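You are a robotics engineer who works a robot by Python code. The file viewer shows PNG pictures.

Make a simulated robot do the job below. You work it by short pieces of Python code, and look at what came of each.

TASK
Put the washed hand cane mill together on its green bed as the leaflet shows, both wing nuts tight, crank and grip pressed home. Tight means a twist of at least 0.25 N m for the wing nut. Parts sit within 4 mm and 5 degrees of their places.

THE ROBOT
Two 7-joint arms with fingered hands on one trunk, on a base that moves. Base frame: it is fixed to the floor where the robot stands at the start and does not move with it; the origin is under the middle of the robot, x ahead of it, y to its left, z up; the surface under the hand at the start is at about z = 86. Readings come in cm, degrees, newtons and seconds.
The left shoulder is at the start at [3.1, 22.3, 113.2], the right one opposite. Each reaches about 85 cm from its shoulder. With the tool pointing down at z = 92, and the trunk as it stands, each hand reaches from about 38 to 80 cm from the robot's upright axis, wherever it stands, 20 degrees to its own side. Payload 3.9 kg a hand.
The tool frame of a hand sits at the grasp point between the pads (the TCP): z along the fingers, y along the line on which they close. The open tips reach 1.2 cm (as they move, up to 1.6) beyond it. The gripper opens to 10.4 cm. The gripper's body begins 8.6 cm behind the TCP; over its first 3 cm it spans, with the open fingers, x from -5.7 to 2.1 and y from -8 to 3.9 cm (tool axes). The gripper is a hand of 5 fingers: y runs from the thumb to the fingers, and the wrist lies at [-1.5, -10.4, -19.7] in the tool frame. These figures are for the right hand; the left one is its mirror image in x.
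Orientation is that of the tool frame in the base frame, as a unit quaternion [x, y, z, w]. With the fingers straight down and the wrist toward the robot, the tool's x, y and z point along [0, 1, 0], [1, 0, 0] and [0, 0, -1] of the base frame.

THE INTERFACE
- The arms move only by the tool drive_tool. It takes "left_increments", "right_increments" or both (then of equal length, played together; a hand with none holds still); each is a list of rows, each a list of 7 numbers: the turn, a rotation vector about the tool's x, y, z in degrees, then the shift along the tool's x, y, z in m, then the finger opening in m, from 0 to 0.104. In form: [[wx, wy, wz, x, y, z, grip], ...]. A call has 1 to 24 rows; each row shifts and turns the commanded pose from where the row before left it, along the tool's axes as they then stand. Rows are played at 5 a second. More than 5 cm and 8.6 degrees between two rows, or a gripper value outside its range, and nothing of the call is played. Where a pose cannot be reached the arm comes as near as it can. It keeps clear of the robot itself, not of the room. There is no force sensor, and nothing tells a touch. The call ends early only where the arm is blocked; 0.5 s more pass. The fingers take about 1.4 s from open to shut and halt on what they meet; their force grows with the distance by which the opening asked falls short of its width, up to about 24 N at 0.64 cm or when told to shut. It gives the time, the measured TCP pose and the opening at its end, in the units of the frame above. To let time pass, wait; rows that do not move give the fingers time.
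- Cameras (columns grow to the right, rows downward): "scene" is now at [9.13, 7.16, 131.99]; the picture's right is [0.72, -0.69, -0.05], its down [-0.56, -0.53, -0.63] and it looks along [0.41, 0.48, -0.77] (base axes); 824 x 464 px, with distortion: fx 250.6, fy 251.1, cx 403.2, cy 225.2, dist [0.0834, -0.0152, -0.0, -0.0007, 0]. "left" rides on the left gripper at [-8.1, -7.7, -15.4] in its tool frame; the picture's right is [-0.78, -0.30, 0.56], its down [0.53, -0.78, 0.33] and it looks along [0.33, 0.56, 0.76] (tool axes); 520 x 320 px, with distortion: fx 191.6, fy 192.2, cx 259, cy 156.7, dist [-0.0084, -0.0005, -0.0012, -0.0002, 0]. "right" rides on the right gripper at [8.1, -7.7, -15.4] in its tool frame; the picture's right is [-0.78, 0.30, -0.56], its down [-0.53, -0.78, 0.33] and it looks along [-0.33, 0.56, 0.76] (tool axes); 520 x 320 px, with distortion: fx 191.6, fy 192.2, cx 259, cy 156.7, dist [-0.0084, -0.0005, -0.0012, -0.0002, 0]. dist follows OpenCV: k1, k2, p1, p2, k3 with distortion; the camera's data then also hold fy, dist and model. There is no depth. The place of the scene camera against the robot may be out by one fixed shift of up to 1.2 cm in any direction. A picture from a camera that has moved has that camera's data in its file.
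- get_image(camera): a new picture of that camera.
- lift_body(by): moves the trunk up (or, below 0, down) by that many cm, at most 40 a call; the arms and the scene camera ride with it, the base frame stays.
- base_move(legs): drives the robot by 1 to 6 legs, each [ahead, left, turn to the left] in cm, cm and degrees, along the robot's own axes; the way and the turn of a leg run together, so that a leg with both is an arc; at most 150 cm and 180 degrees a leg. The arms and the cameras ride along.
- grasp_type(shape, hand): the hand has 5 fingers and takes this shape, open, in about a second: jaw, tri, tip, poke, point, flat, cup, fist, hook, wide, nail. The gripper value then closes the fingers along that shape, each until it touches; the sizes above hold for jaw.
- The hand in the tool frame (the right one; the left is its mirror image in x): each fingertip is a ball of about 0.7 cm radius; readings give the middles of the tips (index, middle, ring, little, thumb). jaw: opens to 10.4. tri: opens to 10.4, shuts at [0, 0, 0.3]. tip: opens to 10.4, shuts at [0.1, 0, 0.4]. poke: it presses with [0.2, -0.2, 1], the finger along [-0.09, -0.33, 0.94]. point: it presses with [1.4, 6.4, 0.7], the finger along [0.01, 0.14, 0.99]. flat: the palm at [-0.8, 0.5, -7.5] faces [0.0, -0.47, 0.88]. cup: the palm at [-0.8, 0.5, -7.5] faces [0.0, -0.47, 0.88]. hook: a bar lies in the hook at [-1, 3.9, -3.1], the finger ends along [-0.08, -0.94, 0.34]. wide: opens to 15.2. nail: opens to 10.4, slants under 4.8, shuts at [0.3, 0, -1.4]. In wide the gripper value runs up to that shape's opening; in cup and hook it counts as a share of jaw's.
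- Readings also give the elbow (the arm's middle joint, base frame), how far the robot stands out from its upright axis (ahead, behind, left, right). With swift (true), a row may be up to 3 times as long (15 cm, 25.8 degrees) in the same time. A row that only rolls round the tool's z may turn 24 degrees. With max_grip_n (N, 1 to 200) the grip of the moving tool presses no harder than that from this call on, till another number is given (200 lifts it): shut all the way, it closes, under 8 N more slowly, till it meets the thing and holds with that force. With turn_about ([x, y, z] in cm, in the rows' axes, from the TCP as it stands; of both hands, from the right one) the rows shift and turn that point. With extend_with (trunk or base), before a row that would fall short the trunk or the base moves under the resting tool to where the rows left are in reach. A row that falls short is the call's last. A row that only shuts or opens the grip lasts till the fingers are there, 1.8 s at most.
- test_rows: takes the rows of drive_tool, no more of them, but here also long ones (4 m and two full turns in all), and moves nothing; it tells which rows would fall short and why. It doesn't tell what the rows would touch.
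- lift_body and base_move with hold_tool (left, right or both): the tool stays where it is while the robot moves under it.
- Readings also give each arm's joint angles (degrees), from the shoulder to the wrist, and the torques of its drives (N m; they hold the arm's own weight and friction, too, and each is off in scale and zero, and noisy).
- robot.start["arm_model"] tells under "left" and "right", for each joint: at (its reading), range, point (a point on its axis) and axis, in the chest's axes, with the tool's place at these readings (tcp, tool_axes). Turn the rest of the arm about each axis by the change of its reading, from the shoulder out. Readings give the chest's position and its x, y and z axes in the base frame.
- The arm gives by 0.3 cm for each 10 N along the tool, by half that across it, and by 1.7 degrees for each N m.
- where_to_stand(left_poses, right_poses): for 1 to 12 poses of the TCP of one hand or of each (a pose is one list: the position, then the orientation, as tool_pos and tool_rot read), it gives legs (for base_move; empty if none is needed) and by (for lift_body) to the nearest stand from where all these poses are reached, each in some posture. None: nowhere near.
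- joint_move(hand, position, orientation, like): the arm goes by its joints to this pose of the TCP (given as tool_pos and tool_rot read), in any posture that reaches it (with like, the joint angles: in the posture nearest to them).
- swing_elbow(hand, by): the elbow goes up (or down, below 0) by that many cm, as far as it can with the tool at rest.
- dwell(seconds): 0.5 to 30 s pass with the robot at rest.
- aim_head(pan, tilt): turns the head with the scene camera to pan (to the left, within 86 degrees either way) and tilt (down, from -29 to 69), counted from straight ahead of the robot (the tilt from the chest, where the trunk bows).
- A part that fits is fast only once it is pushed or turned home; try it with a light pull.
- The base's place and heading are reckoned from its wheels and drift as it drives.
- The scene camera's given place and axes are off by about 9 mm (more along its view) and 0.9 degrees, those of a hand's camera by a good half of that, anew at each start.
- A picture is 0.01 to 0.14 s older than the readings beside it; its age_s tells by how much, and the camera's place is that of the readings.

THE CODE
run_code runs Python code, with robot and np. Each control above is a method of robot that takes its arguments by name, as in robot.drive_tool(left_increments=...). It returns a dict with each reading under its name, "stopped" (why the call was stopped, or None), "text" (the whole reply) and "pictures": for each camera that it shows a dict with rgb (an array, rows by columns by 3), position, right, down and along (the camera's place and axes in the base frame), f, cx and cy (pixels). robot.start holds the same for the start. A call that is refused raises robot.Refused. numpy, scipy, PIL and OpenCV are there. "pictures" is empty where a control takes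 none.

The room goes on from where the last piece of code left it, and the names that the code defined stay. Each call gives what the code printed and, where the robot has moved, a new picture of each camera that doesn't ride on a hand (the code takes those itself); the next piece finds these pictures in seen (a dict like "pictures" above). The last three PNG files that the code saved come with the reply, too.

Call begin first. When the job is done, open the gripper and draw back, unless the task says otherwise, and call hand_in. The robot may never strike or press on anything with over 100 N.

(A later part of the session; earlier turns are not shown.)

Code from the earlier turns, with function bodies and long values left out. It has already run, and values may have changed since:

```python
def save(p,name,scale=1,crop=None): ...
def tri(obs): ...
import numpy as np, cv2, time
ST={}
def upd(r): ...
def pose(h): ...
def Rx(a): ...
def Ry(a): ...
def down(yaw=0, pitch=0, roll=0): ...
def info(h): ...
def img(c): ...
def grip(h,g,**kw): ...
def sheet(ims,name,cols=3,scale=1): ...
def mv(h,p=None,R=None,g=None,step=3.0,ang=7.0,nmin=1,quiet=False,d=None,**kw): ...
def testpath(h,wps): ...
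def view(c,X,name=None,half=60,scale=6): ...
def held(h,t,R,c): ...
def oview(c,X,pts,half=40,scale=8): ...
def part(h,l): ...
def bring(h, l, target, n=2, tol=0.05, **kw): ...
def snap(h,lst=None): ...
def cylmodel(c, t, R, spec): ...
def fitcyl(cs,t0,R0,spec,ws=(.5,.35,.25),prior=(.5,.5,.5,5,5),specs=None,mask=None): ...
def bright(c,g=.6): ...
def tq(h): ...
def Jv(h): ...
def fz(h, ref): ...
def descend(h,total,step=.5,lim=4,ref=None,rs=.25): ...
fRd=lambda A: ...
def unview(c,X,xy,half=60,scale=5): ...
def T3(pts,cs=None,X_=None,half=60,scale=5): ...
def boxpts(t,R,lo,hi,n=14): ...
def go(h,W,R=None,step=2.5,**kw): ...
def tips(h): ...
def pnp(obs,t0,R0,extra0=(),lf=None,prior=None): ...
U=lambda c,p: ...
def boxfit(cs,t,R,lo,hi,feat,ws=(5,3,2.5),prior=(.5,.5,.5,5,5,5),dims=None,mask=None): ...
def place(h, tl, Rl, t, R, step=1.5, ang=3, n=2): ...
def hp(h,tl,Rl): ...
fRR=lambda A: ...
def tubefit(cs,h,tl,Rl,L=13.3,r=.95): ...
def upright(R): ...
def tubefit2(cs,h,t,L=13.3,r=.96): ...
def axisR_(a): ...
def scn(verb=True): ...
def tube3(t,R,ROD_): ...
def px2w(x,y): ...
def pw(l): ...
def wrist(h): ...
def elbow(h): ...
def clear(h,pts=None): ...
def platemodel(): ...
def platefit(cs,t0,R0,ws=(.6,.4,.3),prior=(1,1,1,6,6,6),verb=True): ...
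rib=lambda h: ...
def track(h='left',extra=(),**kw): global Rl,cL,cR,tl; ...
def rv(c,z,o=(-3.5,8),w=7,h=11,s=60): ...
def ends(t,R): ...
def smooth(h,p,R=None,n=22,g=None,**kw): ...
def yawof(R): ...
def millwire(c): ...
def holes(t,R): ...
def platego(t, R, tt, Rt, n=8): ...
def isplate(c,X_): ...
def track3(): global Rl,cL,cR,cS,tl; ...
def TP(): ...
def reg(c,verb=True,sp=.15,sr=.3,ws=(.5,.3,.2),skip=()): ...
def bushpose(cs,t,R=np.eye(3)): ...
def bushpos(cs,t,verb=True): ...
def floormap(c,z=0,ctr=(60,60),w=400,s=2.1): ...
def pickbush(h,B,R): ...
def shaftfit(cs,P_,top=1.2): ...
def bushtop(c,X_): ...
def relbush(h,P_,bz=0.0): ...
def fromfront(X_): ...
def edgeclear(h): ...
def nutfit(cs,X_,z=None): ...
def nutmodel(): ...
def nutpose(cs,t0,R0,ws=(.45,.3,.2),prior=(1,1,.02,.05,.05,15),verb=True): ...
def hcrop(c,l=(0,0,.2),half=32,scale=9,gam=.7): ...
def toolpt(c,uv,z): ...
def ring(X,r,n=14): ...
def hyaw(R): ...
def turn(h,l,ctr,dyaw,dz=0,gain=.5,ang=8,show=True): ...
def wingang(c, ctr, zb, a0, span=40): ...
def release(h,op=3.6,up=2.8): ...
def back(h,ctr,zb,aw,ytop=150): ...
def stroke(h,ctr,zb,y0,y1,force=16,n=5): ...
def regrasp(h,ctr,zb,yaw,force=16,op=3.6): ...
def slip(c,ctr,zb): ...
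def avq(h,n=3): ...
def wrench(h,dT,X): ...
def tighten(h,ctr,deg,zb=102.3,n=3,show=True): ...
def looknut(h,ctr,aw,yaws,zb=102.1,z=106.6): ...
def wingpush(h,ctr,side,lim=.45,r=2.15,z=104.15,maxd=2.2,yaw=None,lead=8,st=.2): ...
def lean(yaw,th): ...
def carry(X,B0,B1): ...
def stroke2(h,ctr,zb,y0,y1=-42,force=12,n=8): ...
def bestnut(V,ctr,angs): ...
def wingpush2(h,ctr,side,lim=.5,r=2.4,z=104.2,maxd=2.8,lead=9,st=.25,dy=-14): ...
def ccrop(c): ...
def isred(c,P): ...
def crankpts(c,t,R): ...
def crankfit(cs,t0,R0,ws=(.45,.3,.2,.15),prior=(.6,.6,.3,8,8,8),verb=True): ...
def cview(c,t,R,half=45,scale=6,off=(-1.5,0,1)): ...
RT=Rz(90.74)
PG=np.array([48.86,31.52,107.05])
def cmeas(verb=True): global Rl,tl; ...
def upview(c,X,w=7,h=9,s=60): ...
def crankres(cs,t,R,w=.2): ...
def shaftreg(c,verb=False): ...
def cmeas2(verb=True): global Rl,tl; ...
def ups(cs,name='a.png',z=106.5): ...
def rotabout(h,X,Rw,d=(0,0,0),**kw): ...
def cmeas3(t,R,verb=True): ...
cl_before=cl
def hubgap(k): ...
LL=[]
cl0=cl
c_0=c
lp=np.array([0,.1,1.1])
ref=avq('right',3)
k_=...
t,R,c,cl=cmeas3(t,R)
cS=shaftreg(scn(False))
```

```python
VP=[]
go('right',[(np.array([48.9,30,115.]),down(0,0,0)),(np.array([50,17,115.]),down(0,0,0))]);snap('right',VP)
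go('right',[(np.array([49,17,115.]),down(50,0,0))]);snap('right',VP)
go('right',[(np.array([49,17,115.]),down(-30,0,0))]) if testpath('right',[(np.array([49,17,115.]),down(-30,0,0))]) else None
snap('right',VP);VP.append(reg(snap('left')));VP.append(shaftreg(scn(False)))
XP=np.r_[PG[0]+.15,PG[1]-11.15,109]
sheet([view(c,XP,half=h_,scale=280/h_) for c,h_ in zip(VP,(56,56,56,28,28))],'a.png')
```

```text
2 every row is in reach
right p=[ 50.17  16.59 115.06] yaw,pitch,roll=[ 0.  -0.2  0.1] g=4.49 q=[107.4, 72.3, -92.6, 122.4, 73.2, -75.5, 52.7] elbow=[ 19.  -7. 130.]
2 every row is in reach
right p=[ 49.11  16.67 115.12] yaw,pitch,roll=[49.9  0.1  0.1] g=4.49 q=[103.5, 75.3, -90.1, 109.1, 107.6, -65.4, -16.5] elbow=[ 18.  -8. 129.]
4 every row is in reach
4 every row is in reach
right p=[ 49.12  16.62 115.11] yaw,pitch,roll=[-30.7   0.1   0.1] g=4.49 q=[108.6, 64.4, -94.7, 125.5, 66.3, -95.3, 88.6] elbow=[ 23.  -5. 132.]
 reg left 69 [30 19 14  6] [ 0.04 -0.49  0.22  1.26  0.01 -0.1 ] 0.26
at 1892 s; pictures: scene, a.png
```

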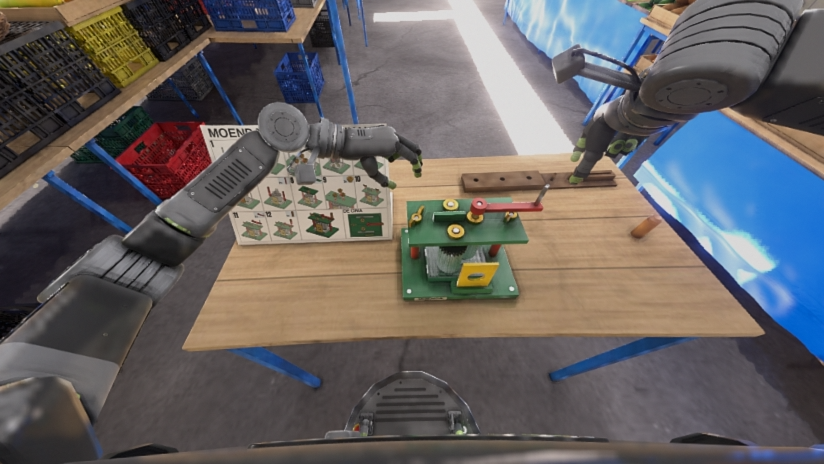

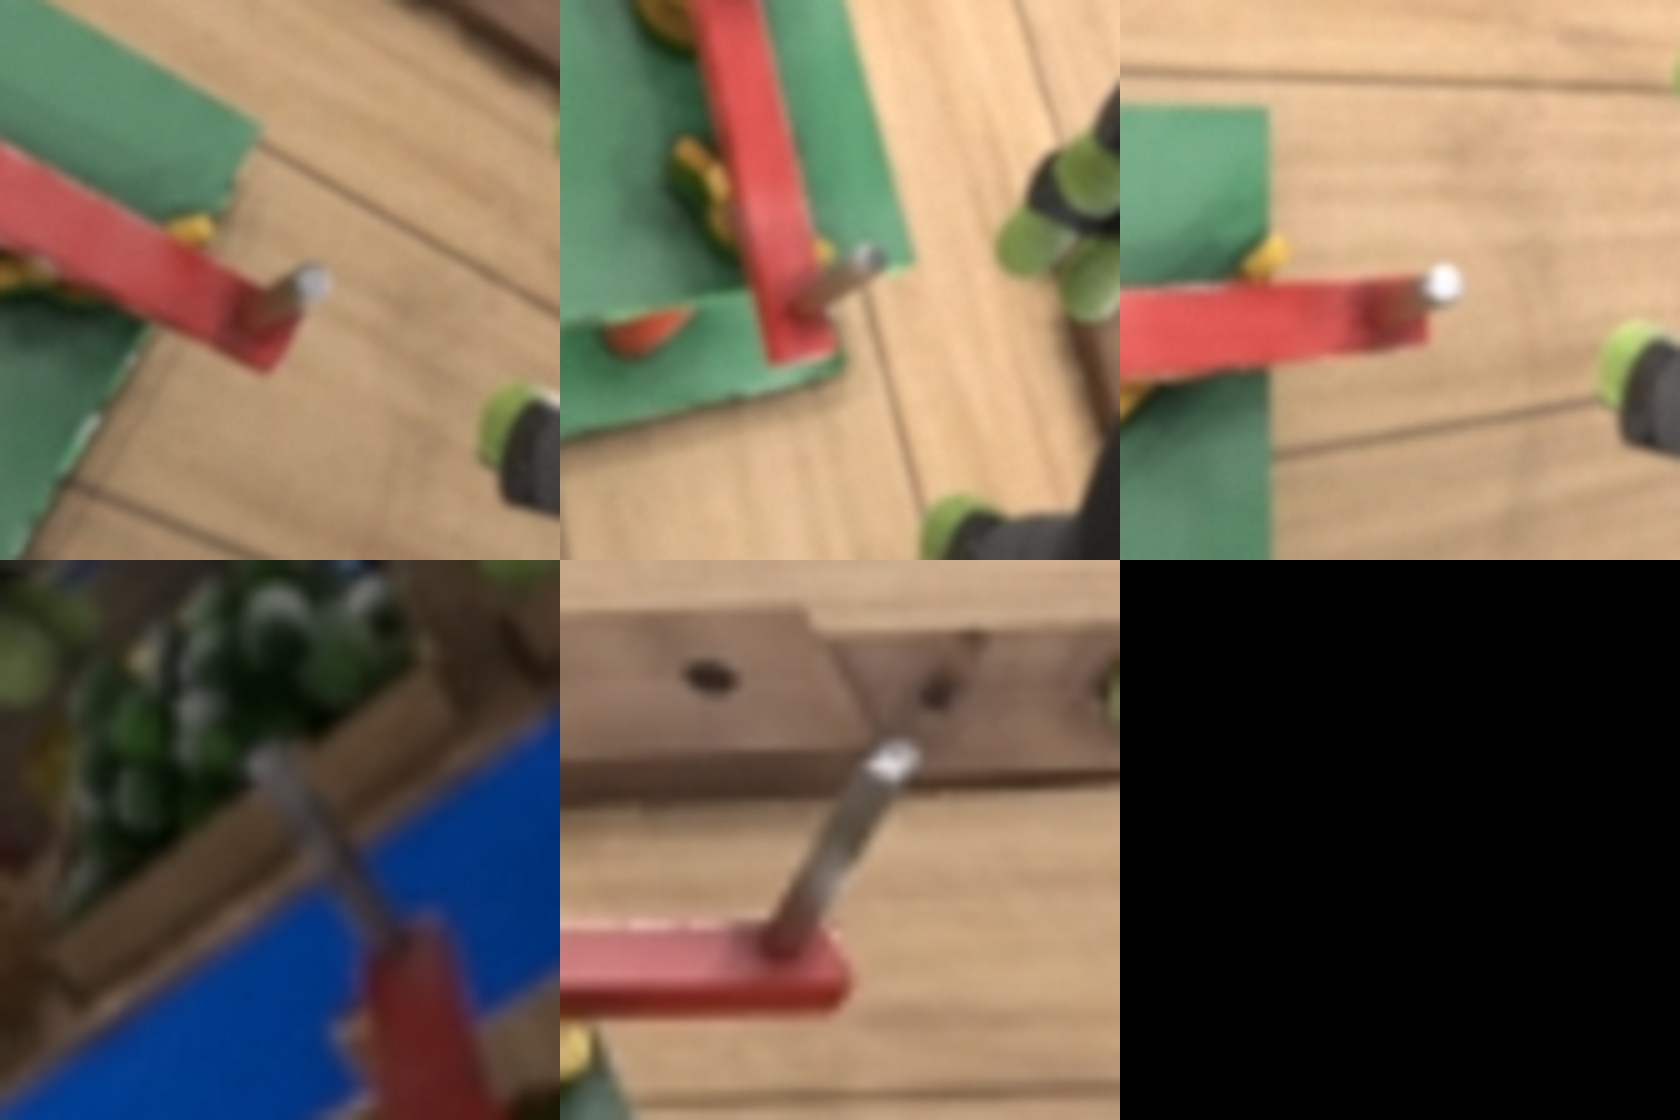

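```python
hs=(56,56,56,28,28)
def TT(pts,cs,X,hs): return tri([(c,unview(c,X,p,h_,280/h_)) for c,p,h_ in zip(cs,pts,hs) if p is not None])
pt=TT([(312,284),(308,259),(323,284),(268,198),(335,200)],VP,XP,hs);print(pt)
pt3=TT([(312,284),(308,259),(323,284)],VP,XP,hs);print(pt3)
pb=TT([(252,322),(243,311),(262,315),(400,390),(222,385)],VP,XP,hs);print(pb)
for q in (pt[0],pt3[0],pb[0]): print(np.degrees(np.arctan2(*(PG-q)[[1,0]])).round(1),np.linalg.norm((PG-q)[:2]).round(2))
WG=np.array([55.6,-15.5,92.9])
go('right',[(np.array([54,0,115.]),down(-15,0,0)),(np.array([55,-14,101.]),down(0,0,0))],g=4.8)
V=[];snap('right',V)
go('right',[(np.array([55,-14,98.]),down(-45,0,0))]);snap('right',V)
go('right',[(np.array([57,-13,98.]),down(30,0,0))]);snap('right',V)
sheet([view(c,WG-[0,0,3],half=56,scale=5) for c in V],'a.png')
```

```text
(array([ 48.71,  20.37, 111.11]), [array([-1.12, -0.76]), array([0.58, 0.93]), array([-1.73, -0.1 ]), array([-2.21, -0.74]), array([0.68, 2.44])])
(array([ 48.57,  20.35, 111.47]), [array([-0.45, -0.1 ]), array([0.85, 0.37]), array([-0.26,  0.79])])
(array([ 48.67,  20.34, 106.4 ]), [array([-0.98, -0.86]), array([-0.98,  0.87]), array([-1.83, -0.57]), array([-2.02, -0.23]), array([1.32, 1.49])])
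89.2 11.15
88.5 11.17
89.0 11.18
4 every row is in reach
right p=[ 54.86 -14.33 101.11] yaw,pitch,roll=[-0.2  0.2  0.1] g=4.76 q=[84.7, 80.3, -95.5, 69.8, 102.0, -43.0, -14.9] elbow=[ 16.  -8. 126.]
2 every row is in reach
right p=[ 54.92 -14.46  98.03] yaw,pitch,roll=[-45.2   0.1   0.2] g=4.76 q=[82.6, 77.2, -97.9, 80.7, 56.5, -53.5, 64.6] elbow=[ 17.  -8. 125.]
3 every row is in reach
right p=[ 56.86 -13.45  97.98] yaw,pitch,roll=[29.7  0.2  0.3] g=4.76 q=[72.1, 66.4, -81.3, 41.9, 125.5, -60.9, -66.7] elbow=[ 22.  -6. 124.]
at 1901 s; pictures: scene, a.png
```

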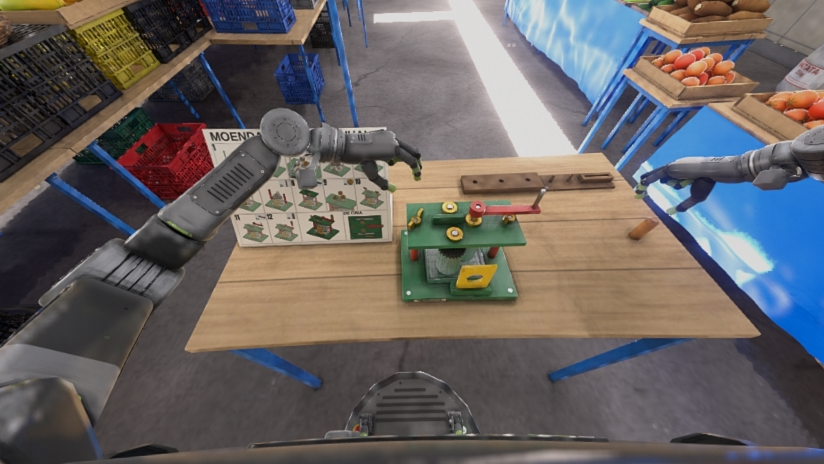

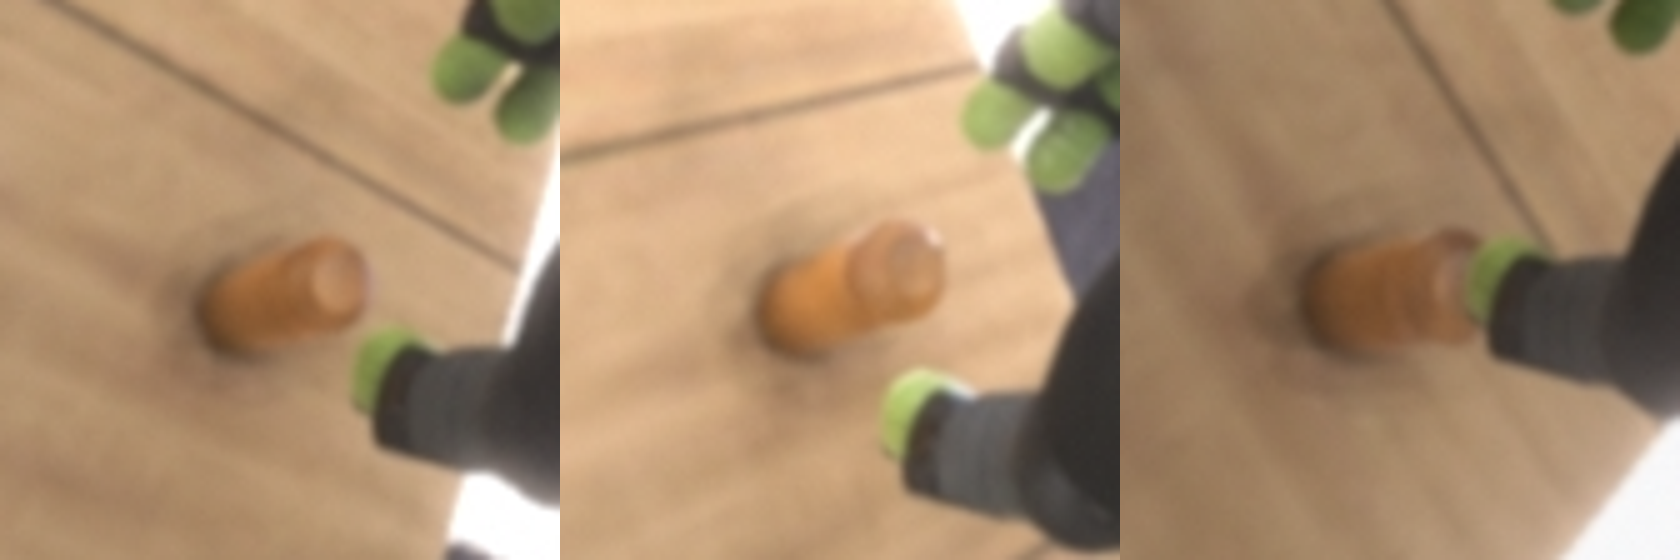

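```python
X=WG-[0,0,3]
tp_=T3([(335,283),(350,263),None],V,X,56,5);print(tp_)
WG=tp_[0]
sheet([upview(k,np.r_[WG[:2],90],6,12,60)[0] for k in V+[img('scene')|{'h':'scene'}]],'a.png',cols=4)
for k in V: print(upview(k,np.r_[WG[:2],90])[1].round(2))
```

```text
(array([ 55.49, -15.87,  92.72]), [array([ 0.26, -0.05]), array([-0.19,  0.2 ])])
[-0.74 -0.67  0.  ]
[-1.   -0.04  0.  ]
[-0.5  -0.87  0.  ]
at 1901 s; pictures: a.png
```

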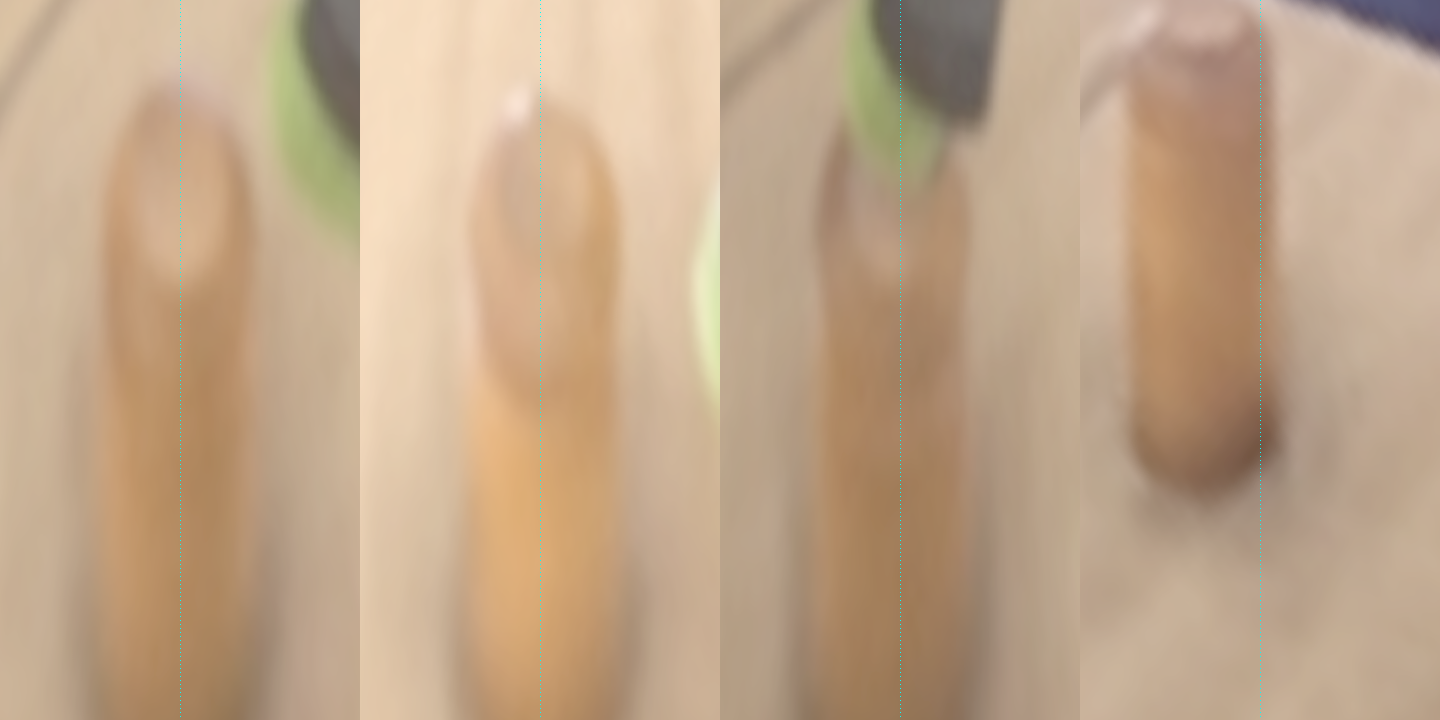

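```python
WG=np.array([55.43,-15.7,92.8]);lg=np.array([0,-.1,0]);G=np.r_[WG[:2],89.9]
go('right',[(G+[0,0,6],down(0,0,0))],g=4.8)
bring('right',lg,G+[0,0,4.6]);mv('right',d=[0,0,-3.6],step=.8,quiet=True)
bring('right',lg,G+[0,0,.3]);mv('right',d=[0,0,-.3],quiet=True);grip('right',3.6)
c0=snap('right');tips('right')
p,Rh=pose('right');T_=np.array(ST['right_fingertips'])[[0,1,4]]@Rh.T+p
spec=[('sil',.4,3.0,1.22),('sil',4.2,6.0,1.22),('near',0,1.22)]
t,R,inf_=fitcyl([c0],np.r_[WG[:2],85.95],np.eye(3),spec,prior=(.5,.5,.01,.05,.05));print(t,inf_,held('right',t,R,c0)[0])
save(oview(c0,G,[T_,cylmodel(c0,t,R,spec)[0],ring(np.r_[t[:2],92.8],.75)],half=50,scale=7),'a.png')
```

```text
2 every row is in reach
right p=[ 55.44 -16.03  95.93] yaw,pitch,roll=[-0.5  0.1  0.1] g=4.76 q=[70.7, 76.4, -86.5, 61.5, 107.5, -39.0, -23.1] elbow=[ 17.  -8. 124.]
at [ 55.42 -15.65  94.39] off [-0.01  0.05 -0.11]
at [ 55.44 -15.72  90.2 ] off [ 0.01 -0.02  0.  ]
[[0.9, 2.45, 0.4], [-0.9, 2.49, 0.41], [-2.5, -0.7, -5.56], [-3.56, -0.76, -6.15], [0.03, -2.5, 0.31]]
[ 55.27 -15.34  85.95] ([30], np.float64(0.3)) [ 0.45 -0.2   3.85]
at 1908 s; pictures: scene, a.png
```

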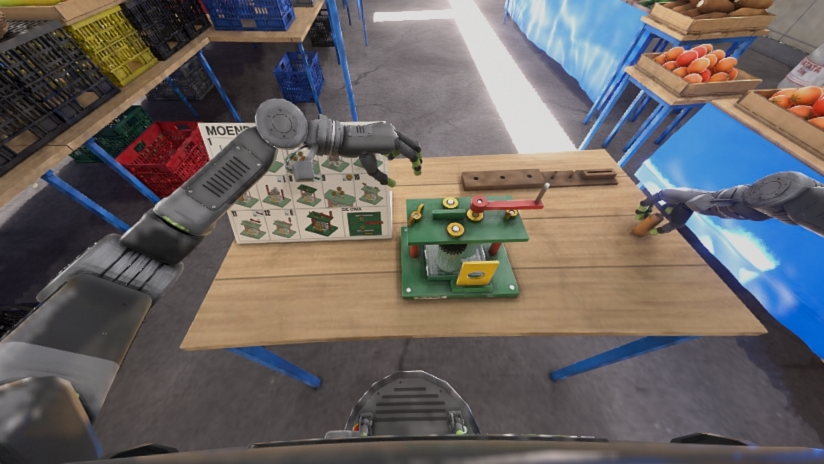

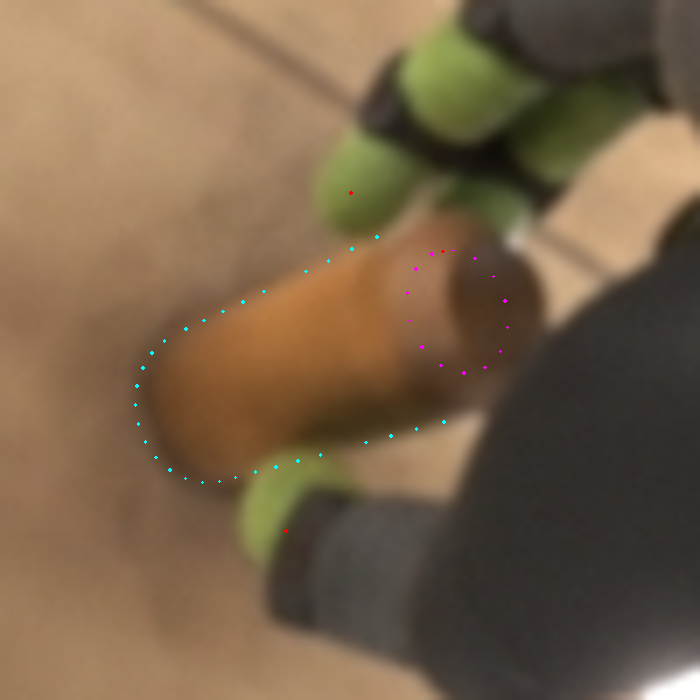

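```python
mv('right',d=[.04,.1,0],quiet=True)
c0=snap('right')
grip('right',0,max_grip_n=13);tips('right');c1=snap('right')
mv('right',d=[0,0,2.5],step=.6,quiet=True);tips('right');c2=snap('right');print(info('right'))
def gcrop(c): return view(c,c['tp']+c['tR']@np.array([0,0,0]),half=50,scale=4.4)
cS=img('scene')
sheet([gcrop(c) for c in (c0,c1,c2)]+[view(cS,G+[0,0,2],half=40,scale=5.5)],'a.png',cols=4)
```

```text
[[0.83, 1.66, 0.41], [-0.86, 1.49, 0.25], [-2.5, -0.73, -6.13], [-3.58, -0.8, -6.69], [-0.08, -1.62, 0.18]]
[[0.83, 1.66, 0.41], [-0.86, 1.49, 0.25], [-2.49, -0.5, -6.58], [-3.69, -0.62, -7.05], [0.13, -1.71, 0.27]]
right p=[ 55.55 -15.74  92.27] yaw,pitch,roll=[-0.2 -0.   0. ] g=1.93 q=[66.3, 74.1, -85.6, 58.9, 110.1, -35.8, -25.8] elbow=[ 18.  -7. 122.]
at 1912 s; pictures: scene, a.png
```

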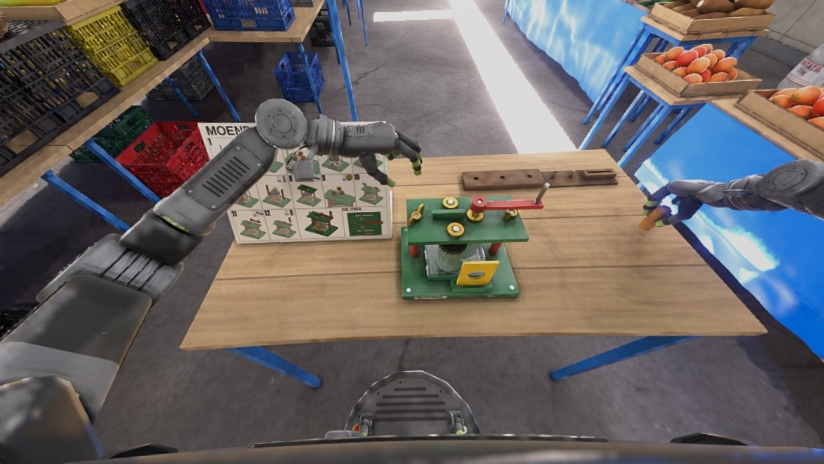

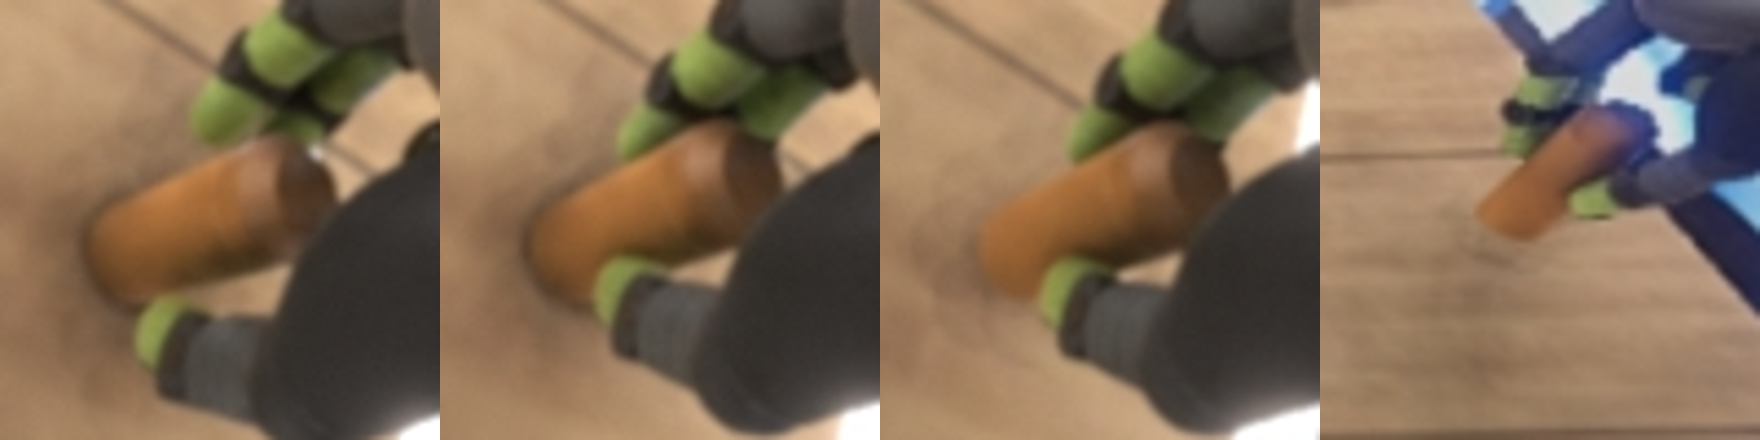

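```python
PN_=np.array([48.6,20.35,111.3])
go('right',[(np.array([55.5,-14,100.]),down(0,0,0)),(np.array([52,4,118.]),down(20,0,0)),(np.array([48.6,20.35,117.2]),down(46,0,0))],step=2)
go('left',[(np.array([55,42,115.]),down(-80,30,0)),(np.array([56,35,114.]),down(-80,30,0))])
c=snap('right');cl=snap('left');cS=shaftreg(scn(False));print(cl['position'],elbow('left'),wrist('left'));tips('right')
def ups2(cs,z=112.5,name='a.png',h=15,s=52,w=7):
    o=[upview(k,np.r_[PN_[:2],z],w,h,s) for k in cs];sheet([k[0] for k in o],name,cols=len(cs));print([k[1][:2].round(2).tolist() for k in o])
ups2([c,cl,cS]);sheet([c,cl],'b.png',cols=2,scale=1.7)
```

```text
5 every row is in reach
right p=[ 48.65  20.12 117.32] yaw,pitch,roll=[45.6  0.1  0.2] g=1.93 q=[86.3, 71.2, -66.6, 113.7, 98.4, -71.7, -1.7] elbow=[ 20.  -6. 127.]
2 every row is in reach
left p=[ 55.91  34.79 113.95] yaw,pitch,roll=[-80.   29.9  -0. ] g=4.2 q=[65.7, 16.6, -54.3, 87.1, 89.9, -52.5, -27.0] elbow=[ 37.  76. 114.]
[ 45.92  47.56 123.61] [ 37.21  76.35 114.17] [ 54.12  53.61 125.83]
[[0.83, 1.66, 0.41], [-0.86, 1.49, 0.25], [-2.49, -0.5, -6.58], [-3.69, -0.62, -7.05], [0.13, -1.71, 0.27]]
[[0.05, -1.0], [-1.0, -0.1], [-0.61, -0.79]]
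at 1921 s; pictures: scene, a.png, b.png
```

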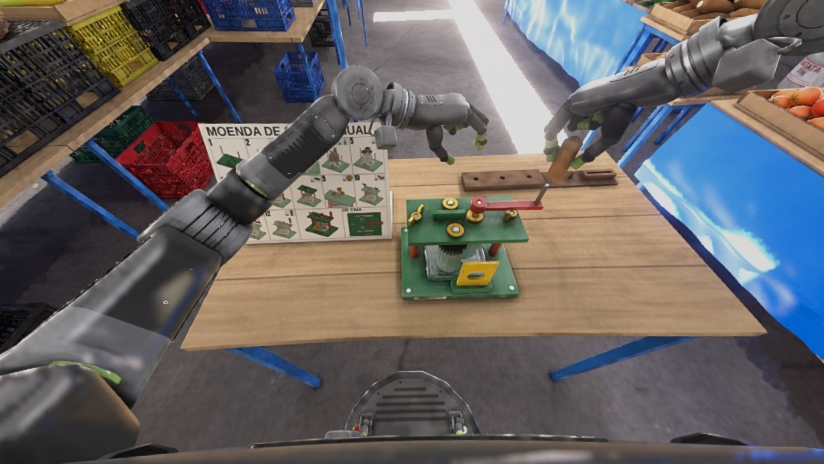

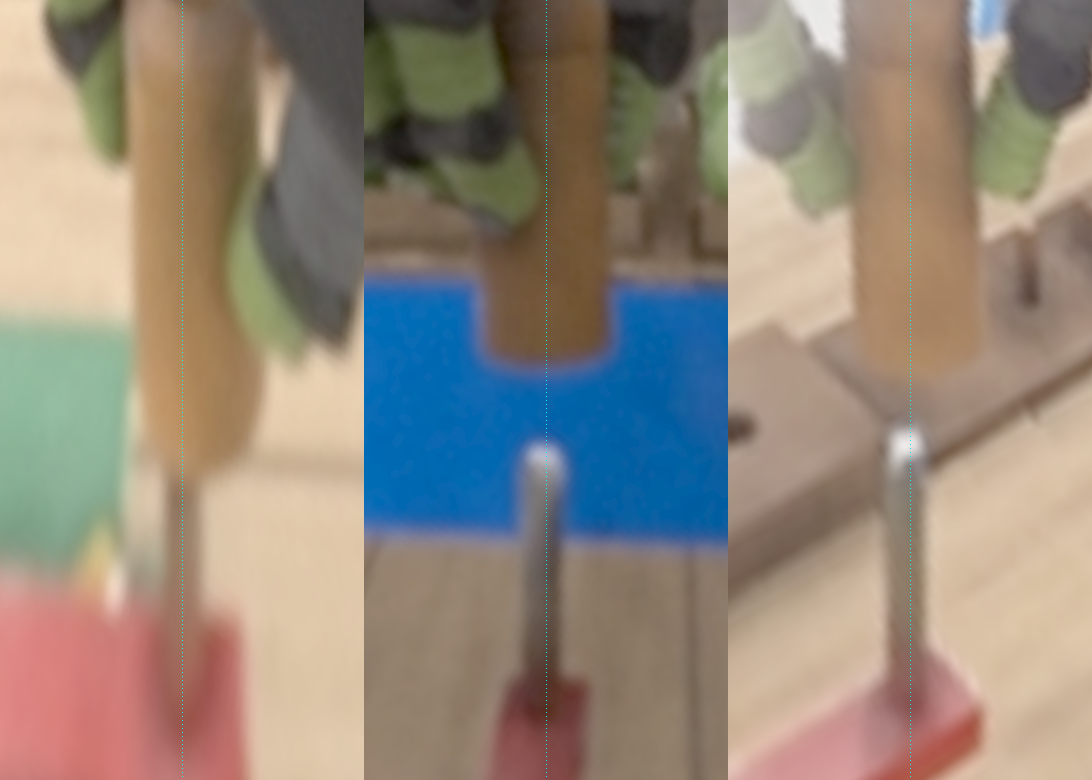

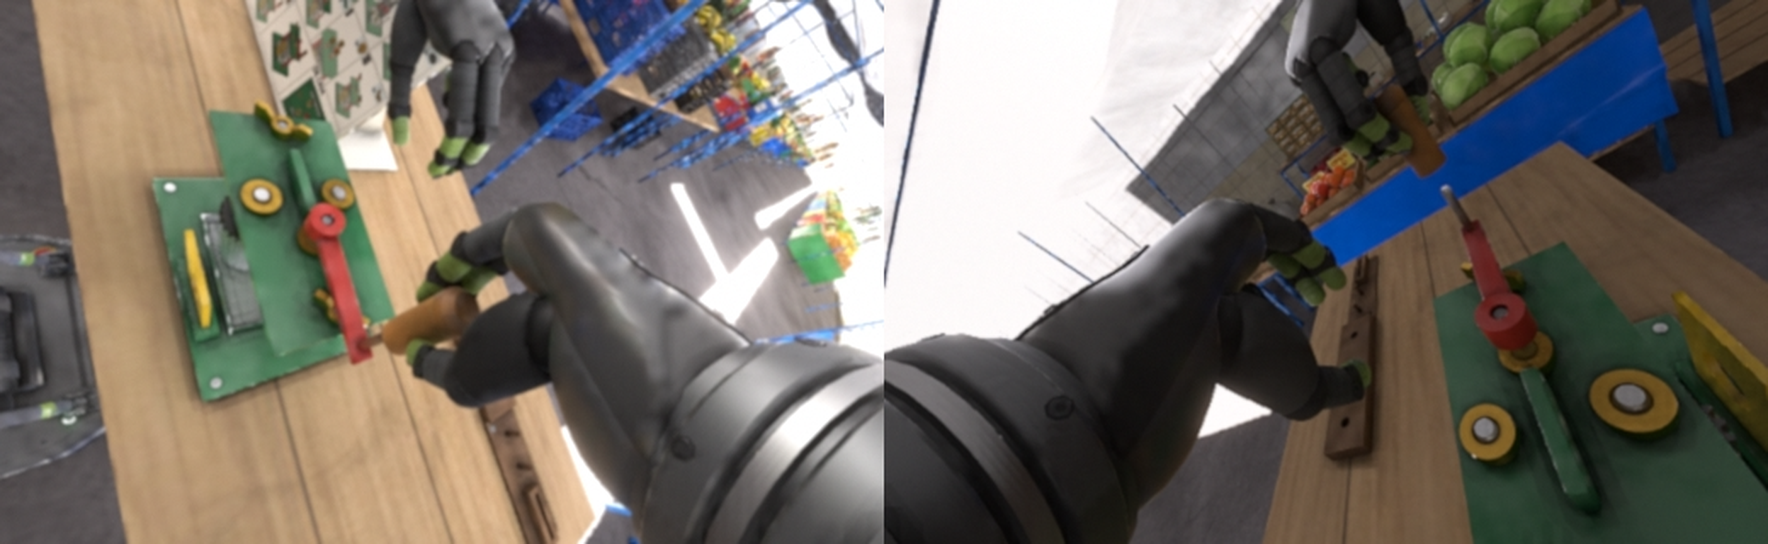

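```python
rotabout('right',np.array([48.55,20.0,113.3]),Rx(2.3)@Ry(-.7),d=(.07,.35,-1.4),step=.7)
def look3(z=111.5):
    global c,cl,cS
    c=snap('right');cl=snap('left');cS=shaftreg(scn(False));ups2([c,cl,cS],z=z,h=13,s=70,w=6)
look3()
```

```text
[[0.09, -1.0], [-0.99, -0.1], [-0.61, -0.79]]
at 1922 s; pictures: scene, a.png
```

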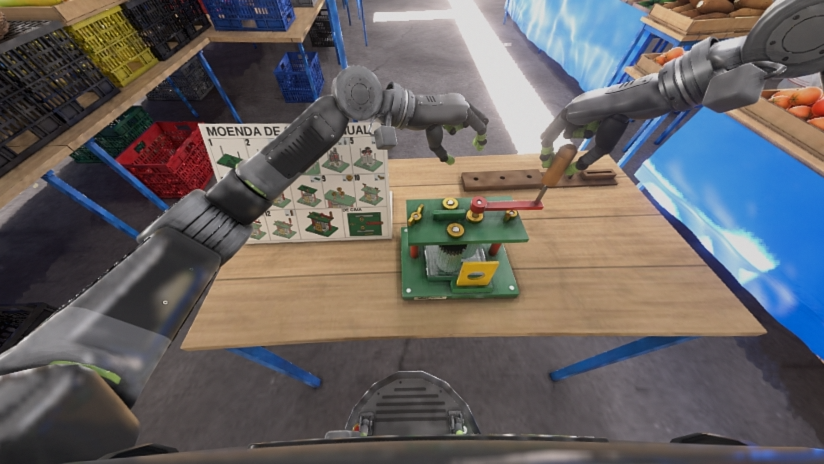

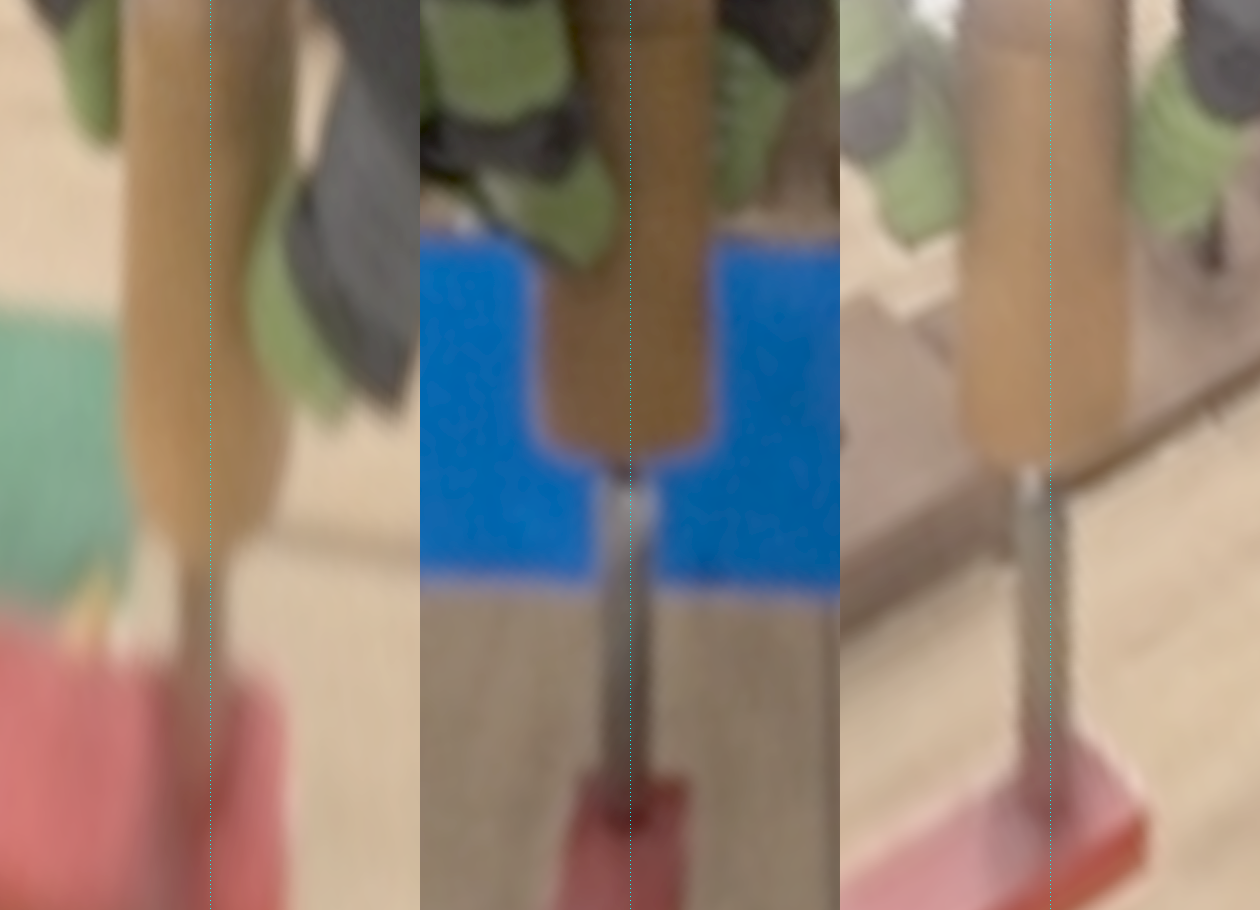

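```python
upd(robot.dwell(seconds=.5));ref=avq('right',3);z_start=pose('right')[0][2]
F=descend('right',1.5,step=.25,lim=3,ref=ref,rs=.25)
look3()
```

```text
z=115.66 lag=0.03 F=0.4 g=1.93
  z=115.31 lag=-0.07 F=0.2 g=1.92
  z=115.22 lag=0.09 F=-0.0 g=1.92
  z=114.88 lag=0.00 F=0.8 g=1.92
  z=114.60 lag=-0.03 F=0.9 g=1.89
  z=114.39 lag=0.01 F=-0.2 g=1.88
[[0.08, -1.0], [-0.99, -0.1], [-0.61, -0.79]]
at 1927 s; pictures: scene, a.png
```

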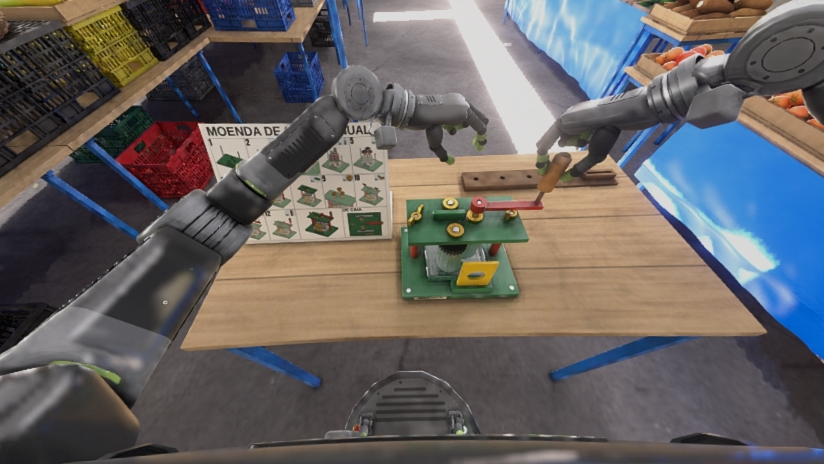

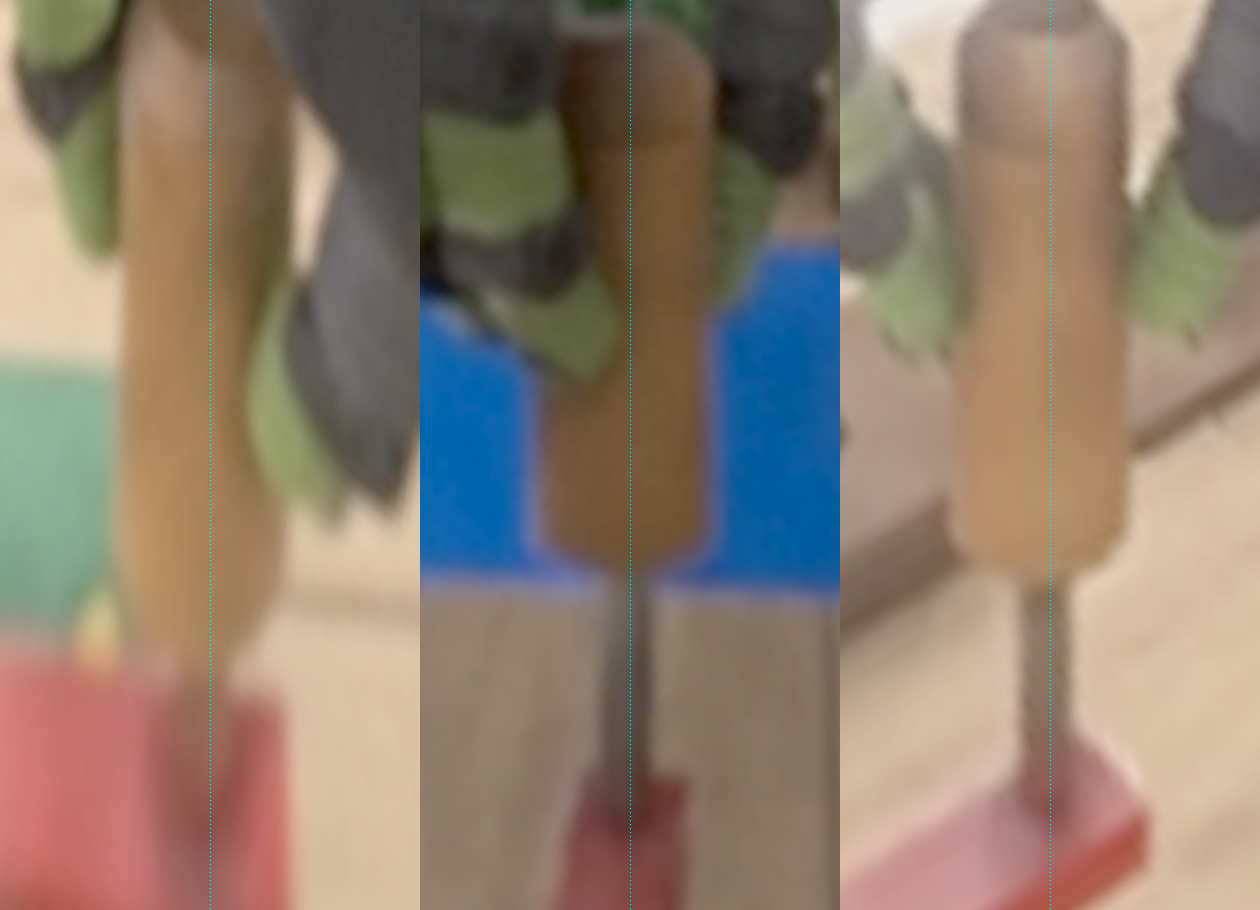

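```python
F=descend('right',3.0,step=.5,lim=3.5,ref=ref,rs=.25)
if F<3.5: F=descend('right',1.4,step=.2,lim=3.5,ref=ref,rs=.2)
look3(109.5)
```

```text
z=113.88 lag=-0.01 F=0.5 g=1.88
  z=113.29 lag=-0.10 F=0.5 g=1.88
  z=112.89 lag=0.00 F=0.4 g=1.88
  z=112.33 lag=-0.06 F=0.2 g=1.87
  z=111.86 lag=-0.03 F=0.0 g=1.87
  z=111.29 lag=-0.10 F=-0.1 g=1.87
  z=111.20 lag=0.11 F=0.3 g=1.87
  z=111.02 lag=0.13 F=0.5 g=1.87
  z=110.73 lag=0.04 F=0.4 g=1.87
  z=110.54 lag=0.05 F=0.3 g=1.92
  z=110.34 lag=0.05 F=-0.4 g=1.92
  z=110.30 lag=0.21 F=1.7 g=1.72
  z=110.16 lag=0.27 F=3.9 g=1.72
[[0.08, -1.0], [-0.99, -0.1], [-0.61, -0.79]]
at 1935 s; pictures: scene, a.png
```

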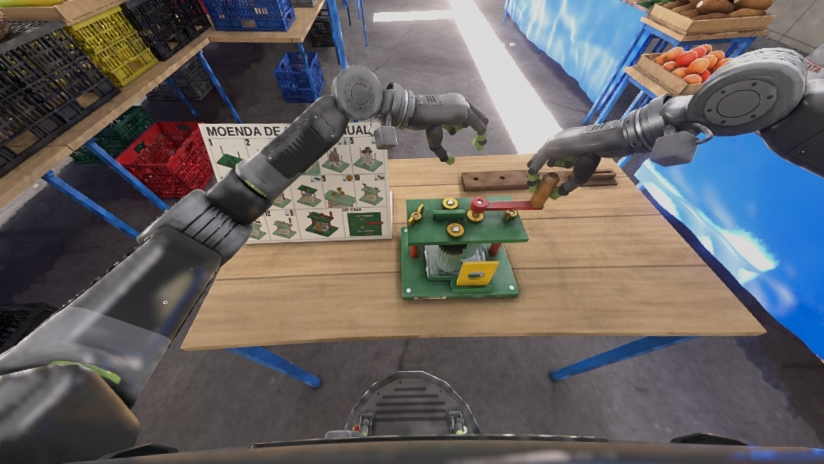

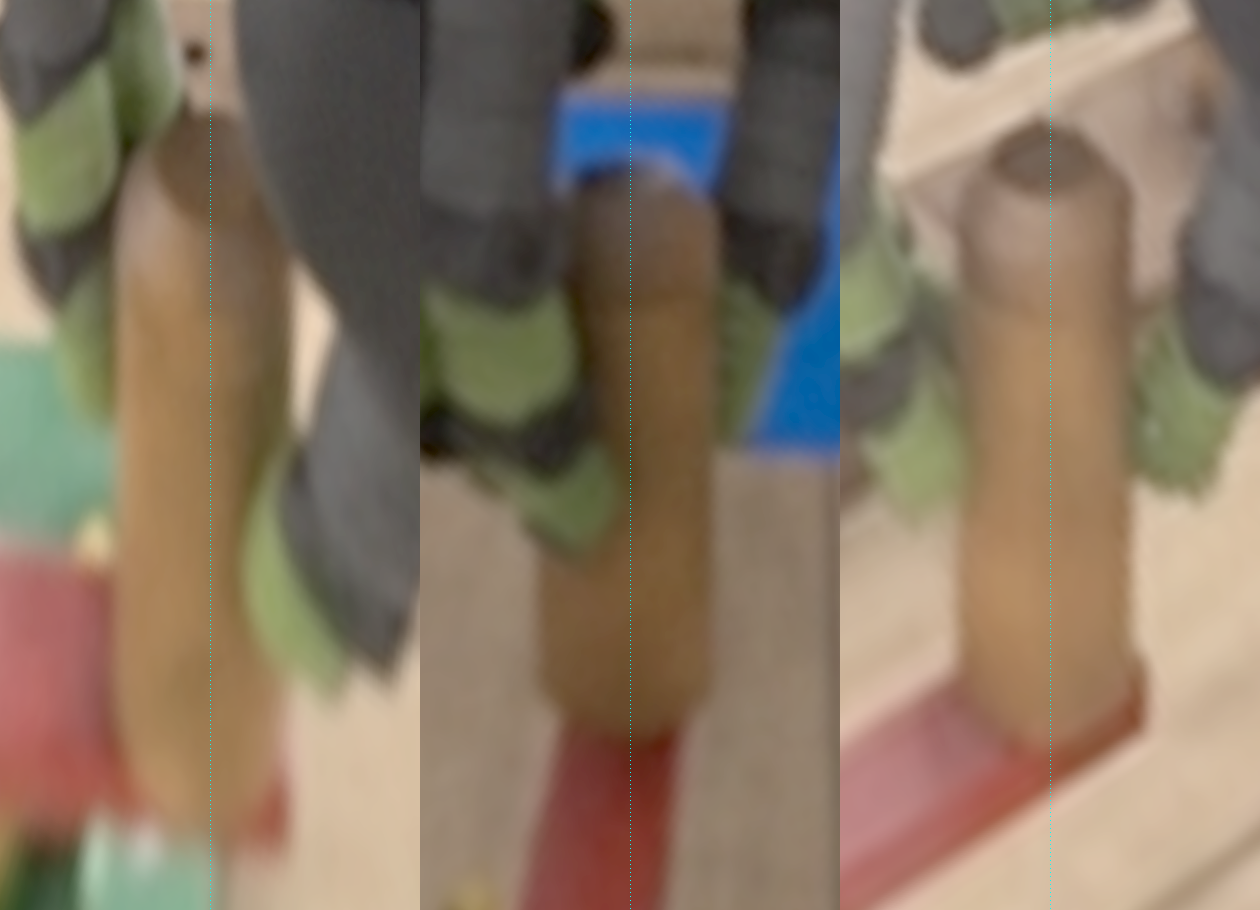

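```python
grip('right',0,max_grip_n=200);cl_a=snap('left')
F=descend('right',1.4,step=.2,lim=14,ref=ref,rs=.2)
cl_b=snap('left')
for k in range(12):
    mv('right',d=[0,0,.2],quiet=True);F=fz('right',ref);print('up: z',pose('right')[0][2].round(2),'F',round(F,1),ST['right_grip_width'])
    if F<-4.5 or pose('right')[0][2]>110.9: break
cl_c=snap('left');cS=shaftreg(scn(False))
ups2([cl_a,cl_b,cl_c,cS],z=109.5,h=13,s=70,w=6)
```

```text
z=110.13 lag=0.21 F=5.1 g=1.55
  z=110.08 lag=0.36 F=7.6 g=1.55
  z=110.05 lag=0.53 F=9.8 g=1.55
  z=110.01 lag=0.69 F=11.4 g=1.55
  z=109.96 lag=0.84 F=13.5 g=1.55
  z=109.80 lag=0.88 F=14.9 g=1.56
up: z 109.79 F 11.3 1.56
up: z 109.81 F 8.6 1.56
up: z 109.85 F 6.3 1.55
up: z 109.79 F 5.0 1.52
up: z 110.02 F 2.2 1.52
up: z 109.99 F 1.2 1.51
up: z 110.17 F -1.5 1.48
up: z 110.17 F -3.3 1.46
up: z 110.6 F 0.3 1.46
up: z 110.7 F -0.6 1.46
up: z 110.94 F -0.6 1.45
[[-0.99, -0.1], [-0.99, -0.11], [-1.0, -0.1], [-0.61, -0.79]]
at 1944 s; pictures: scene, a.png
```

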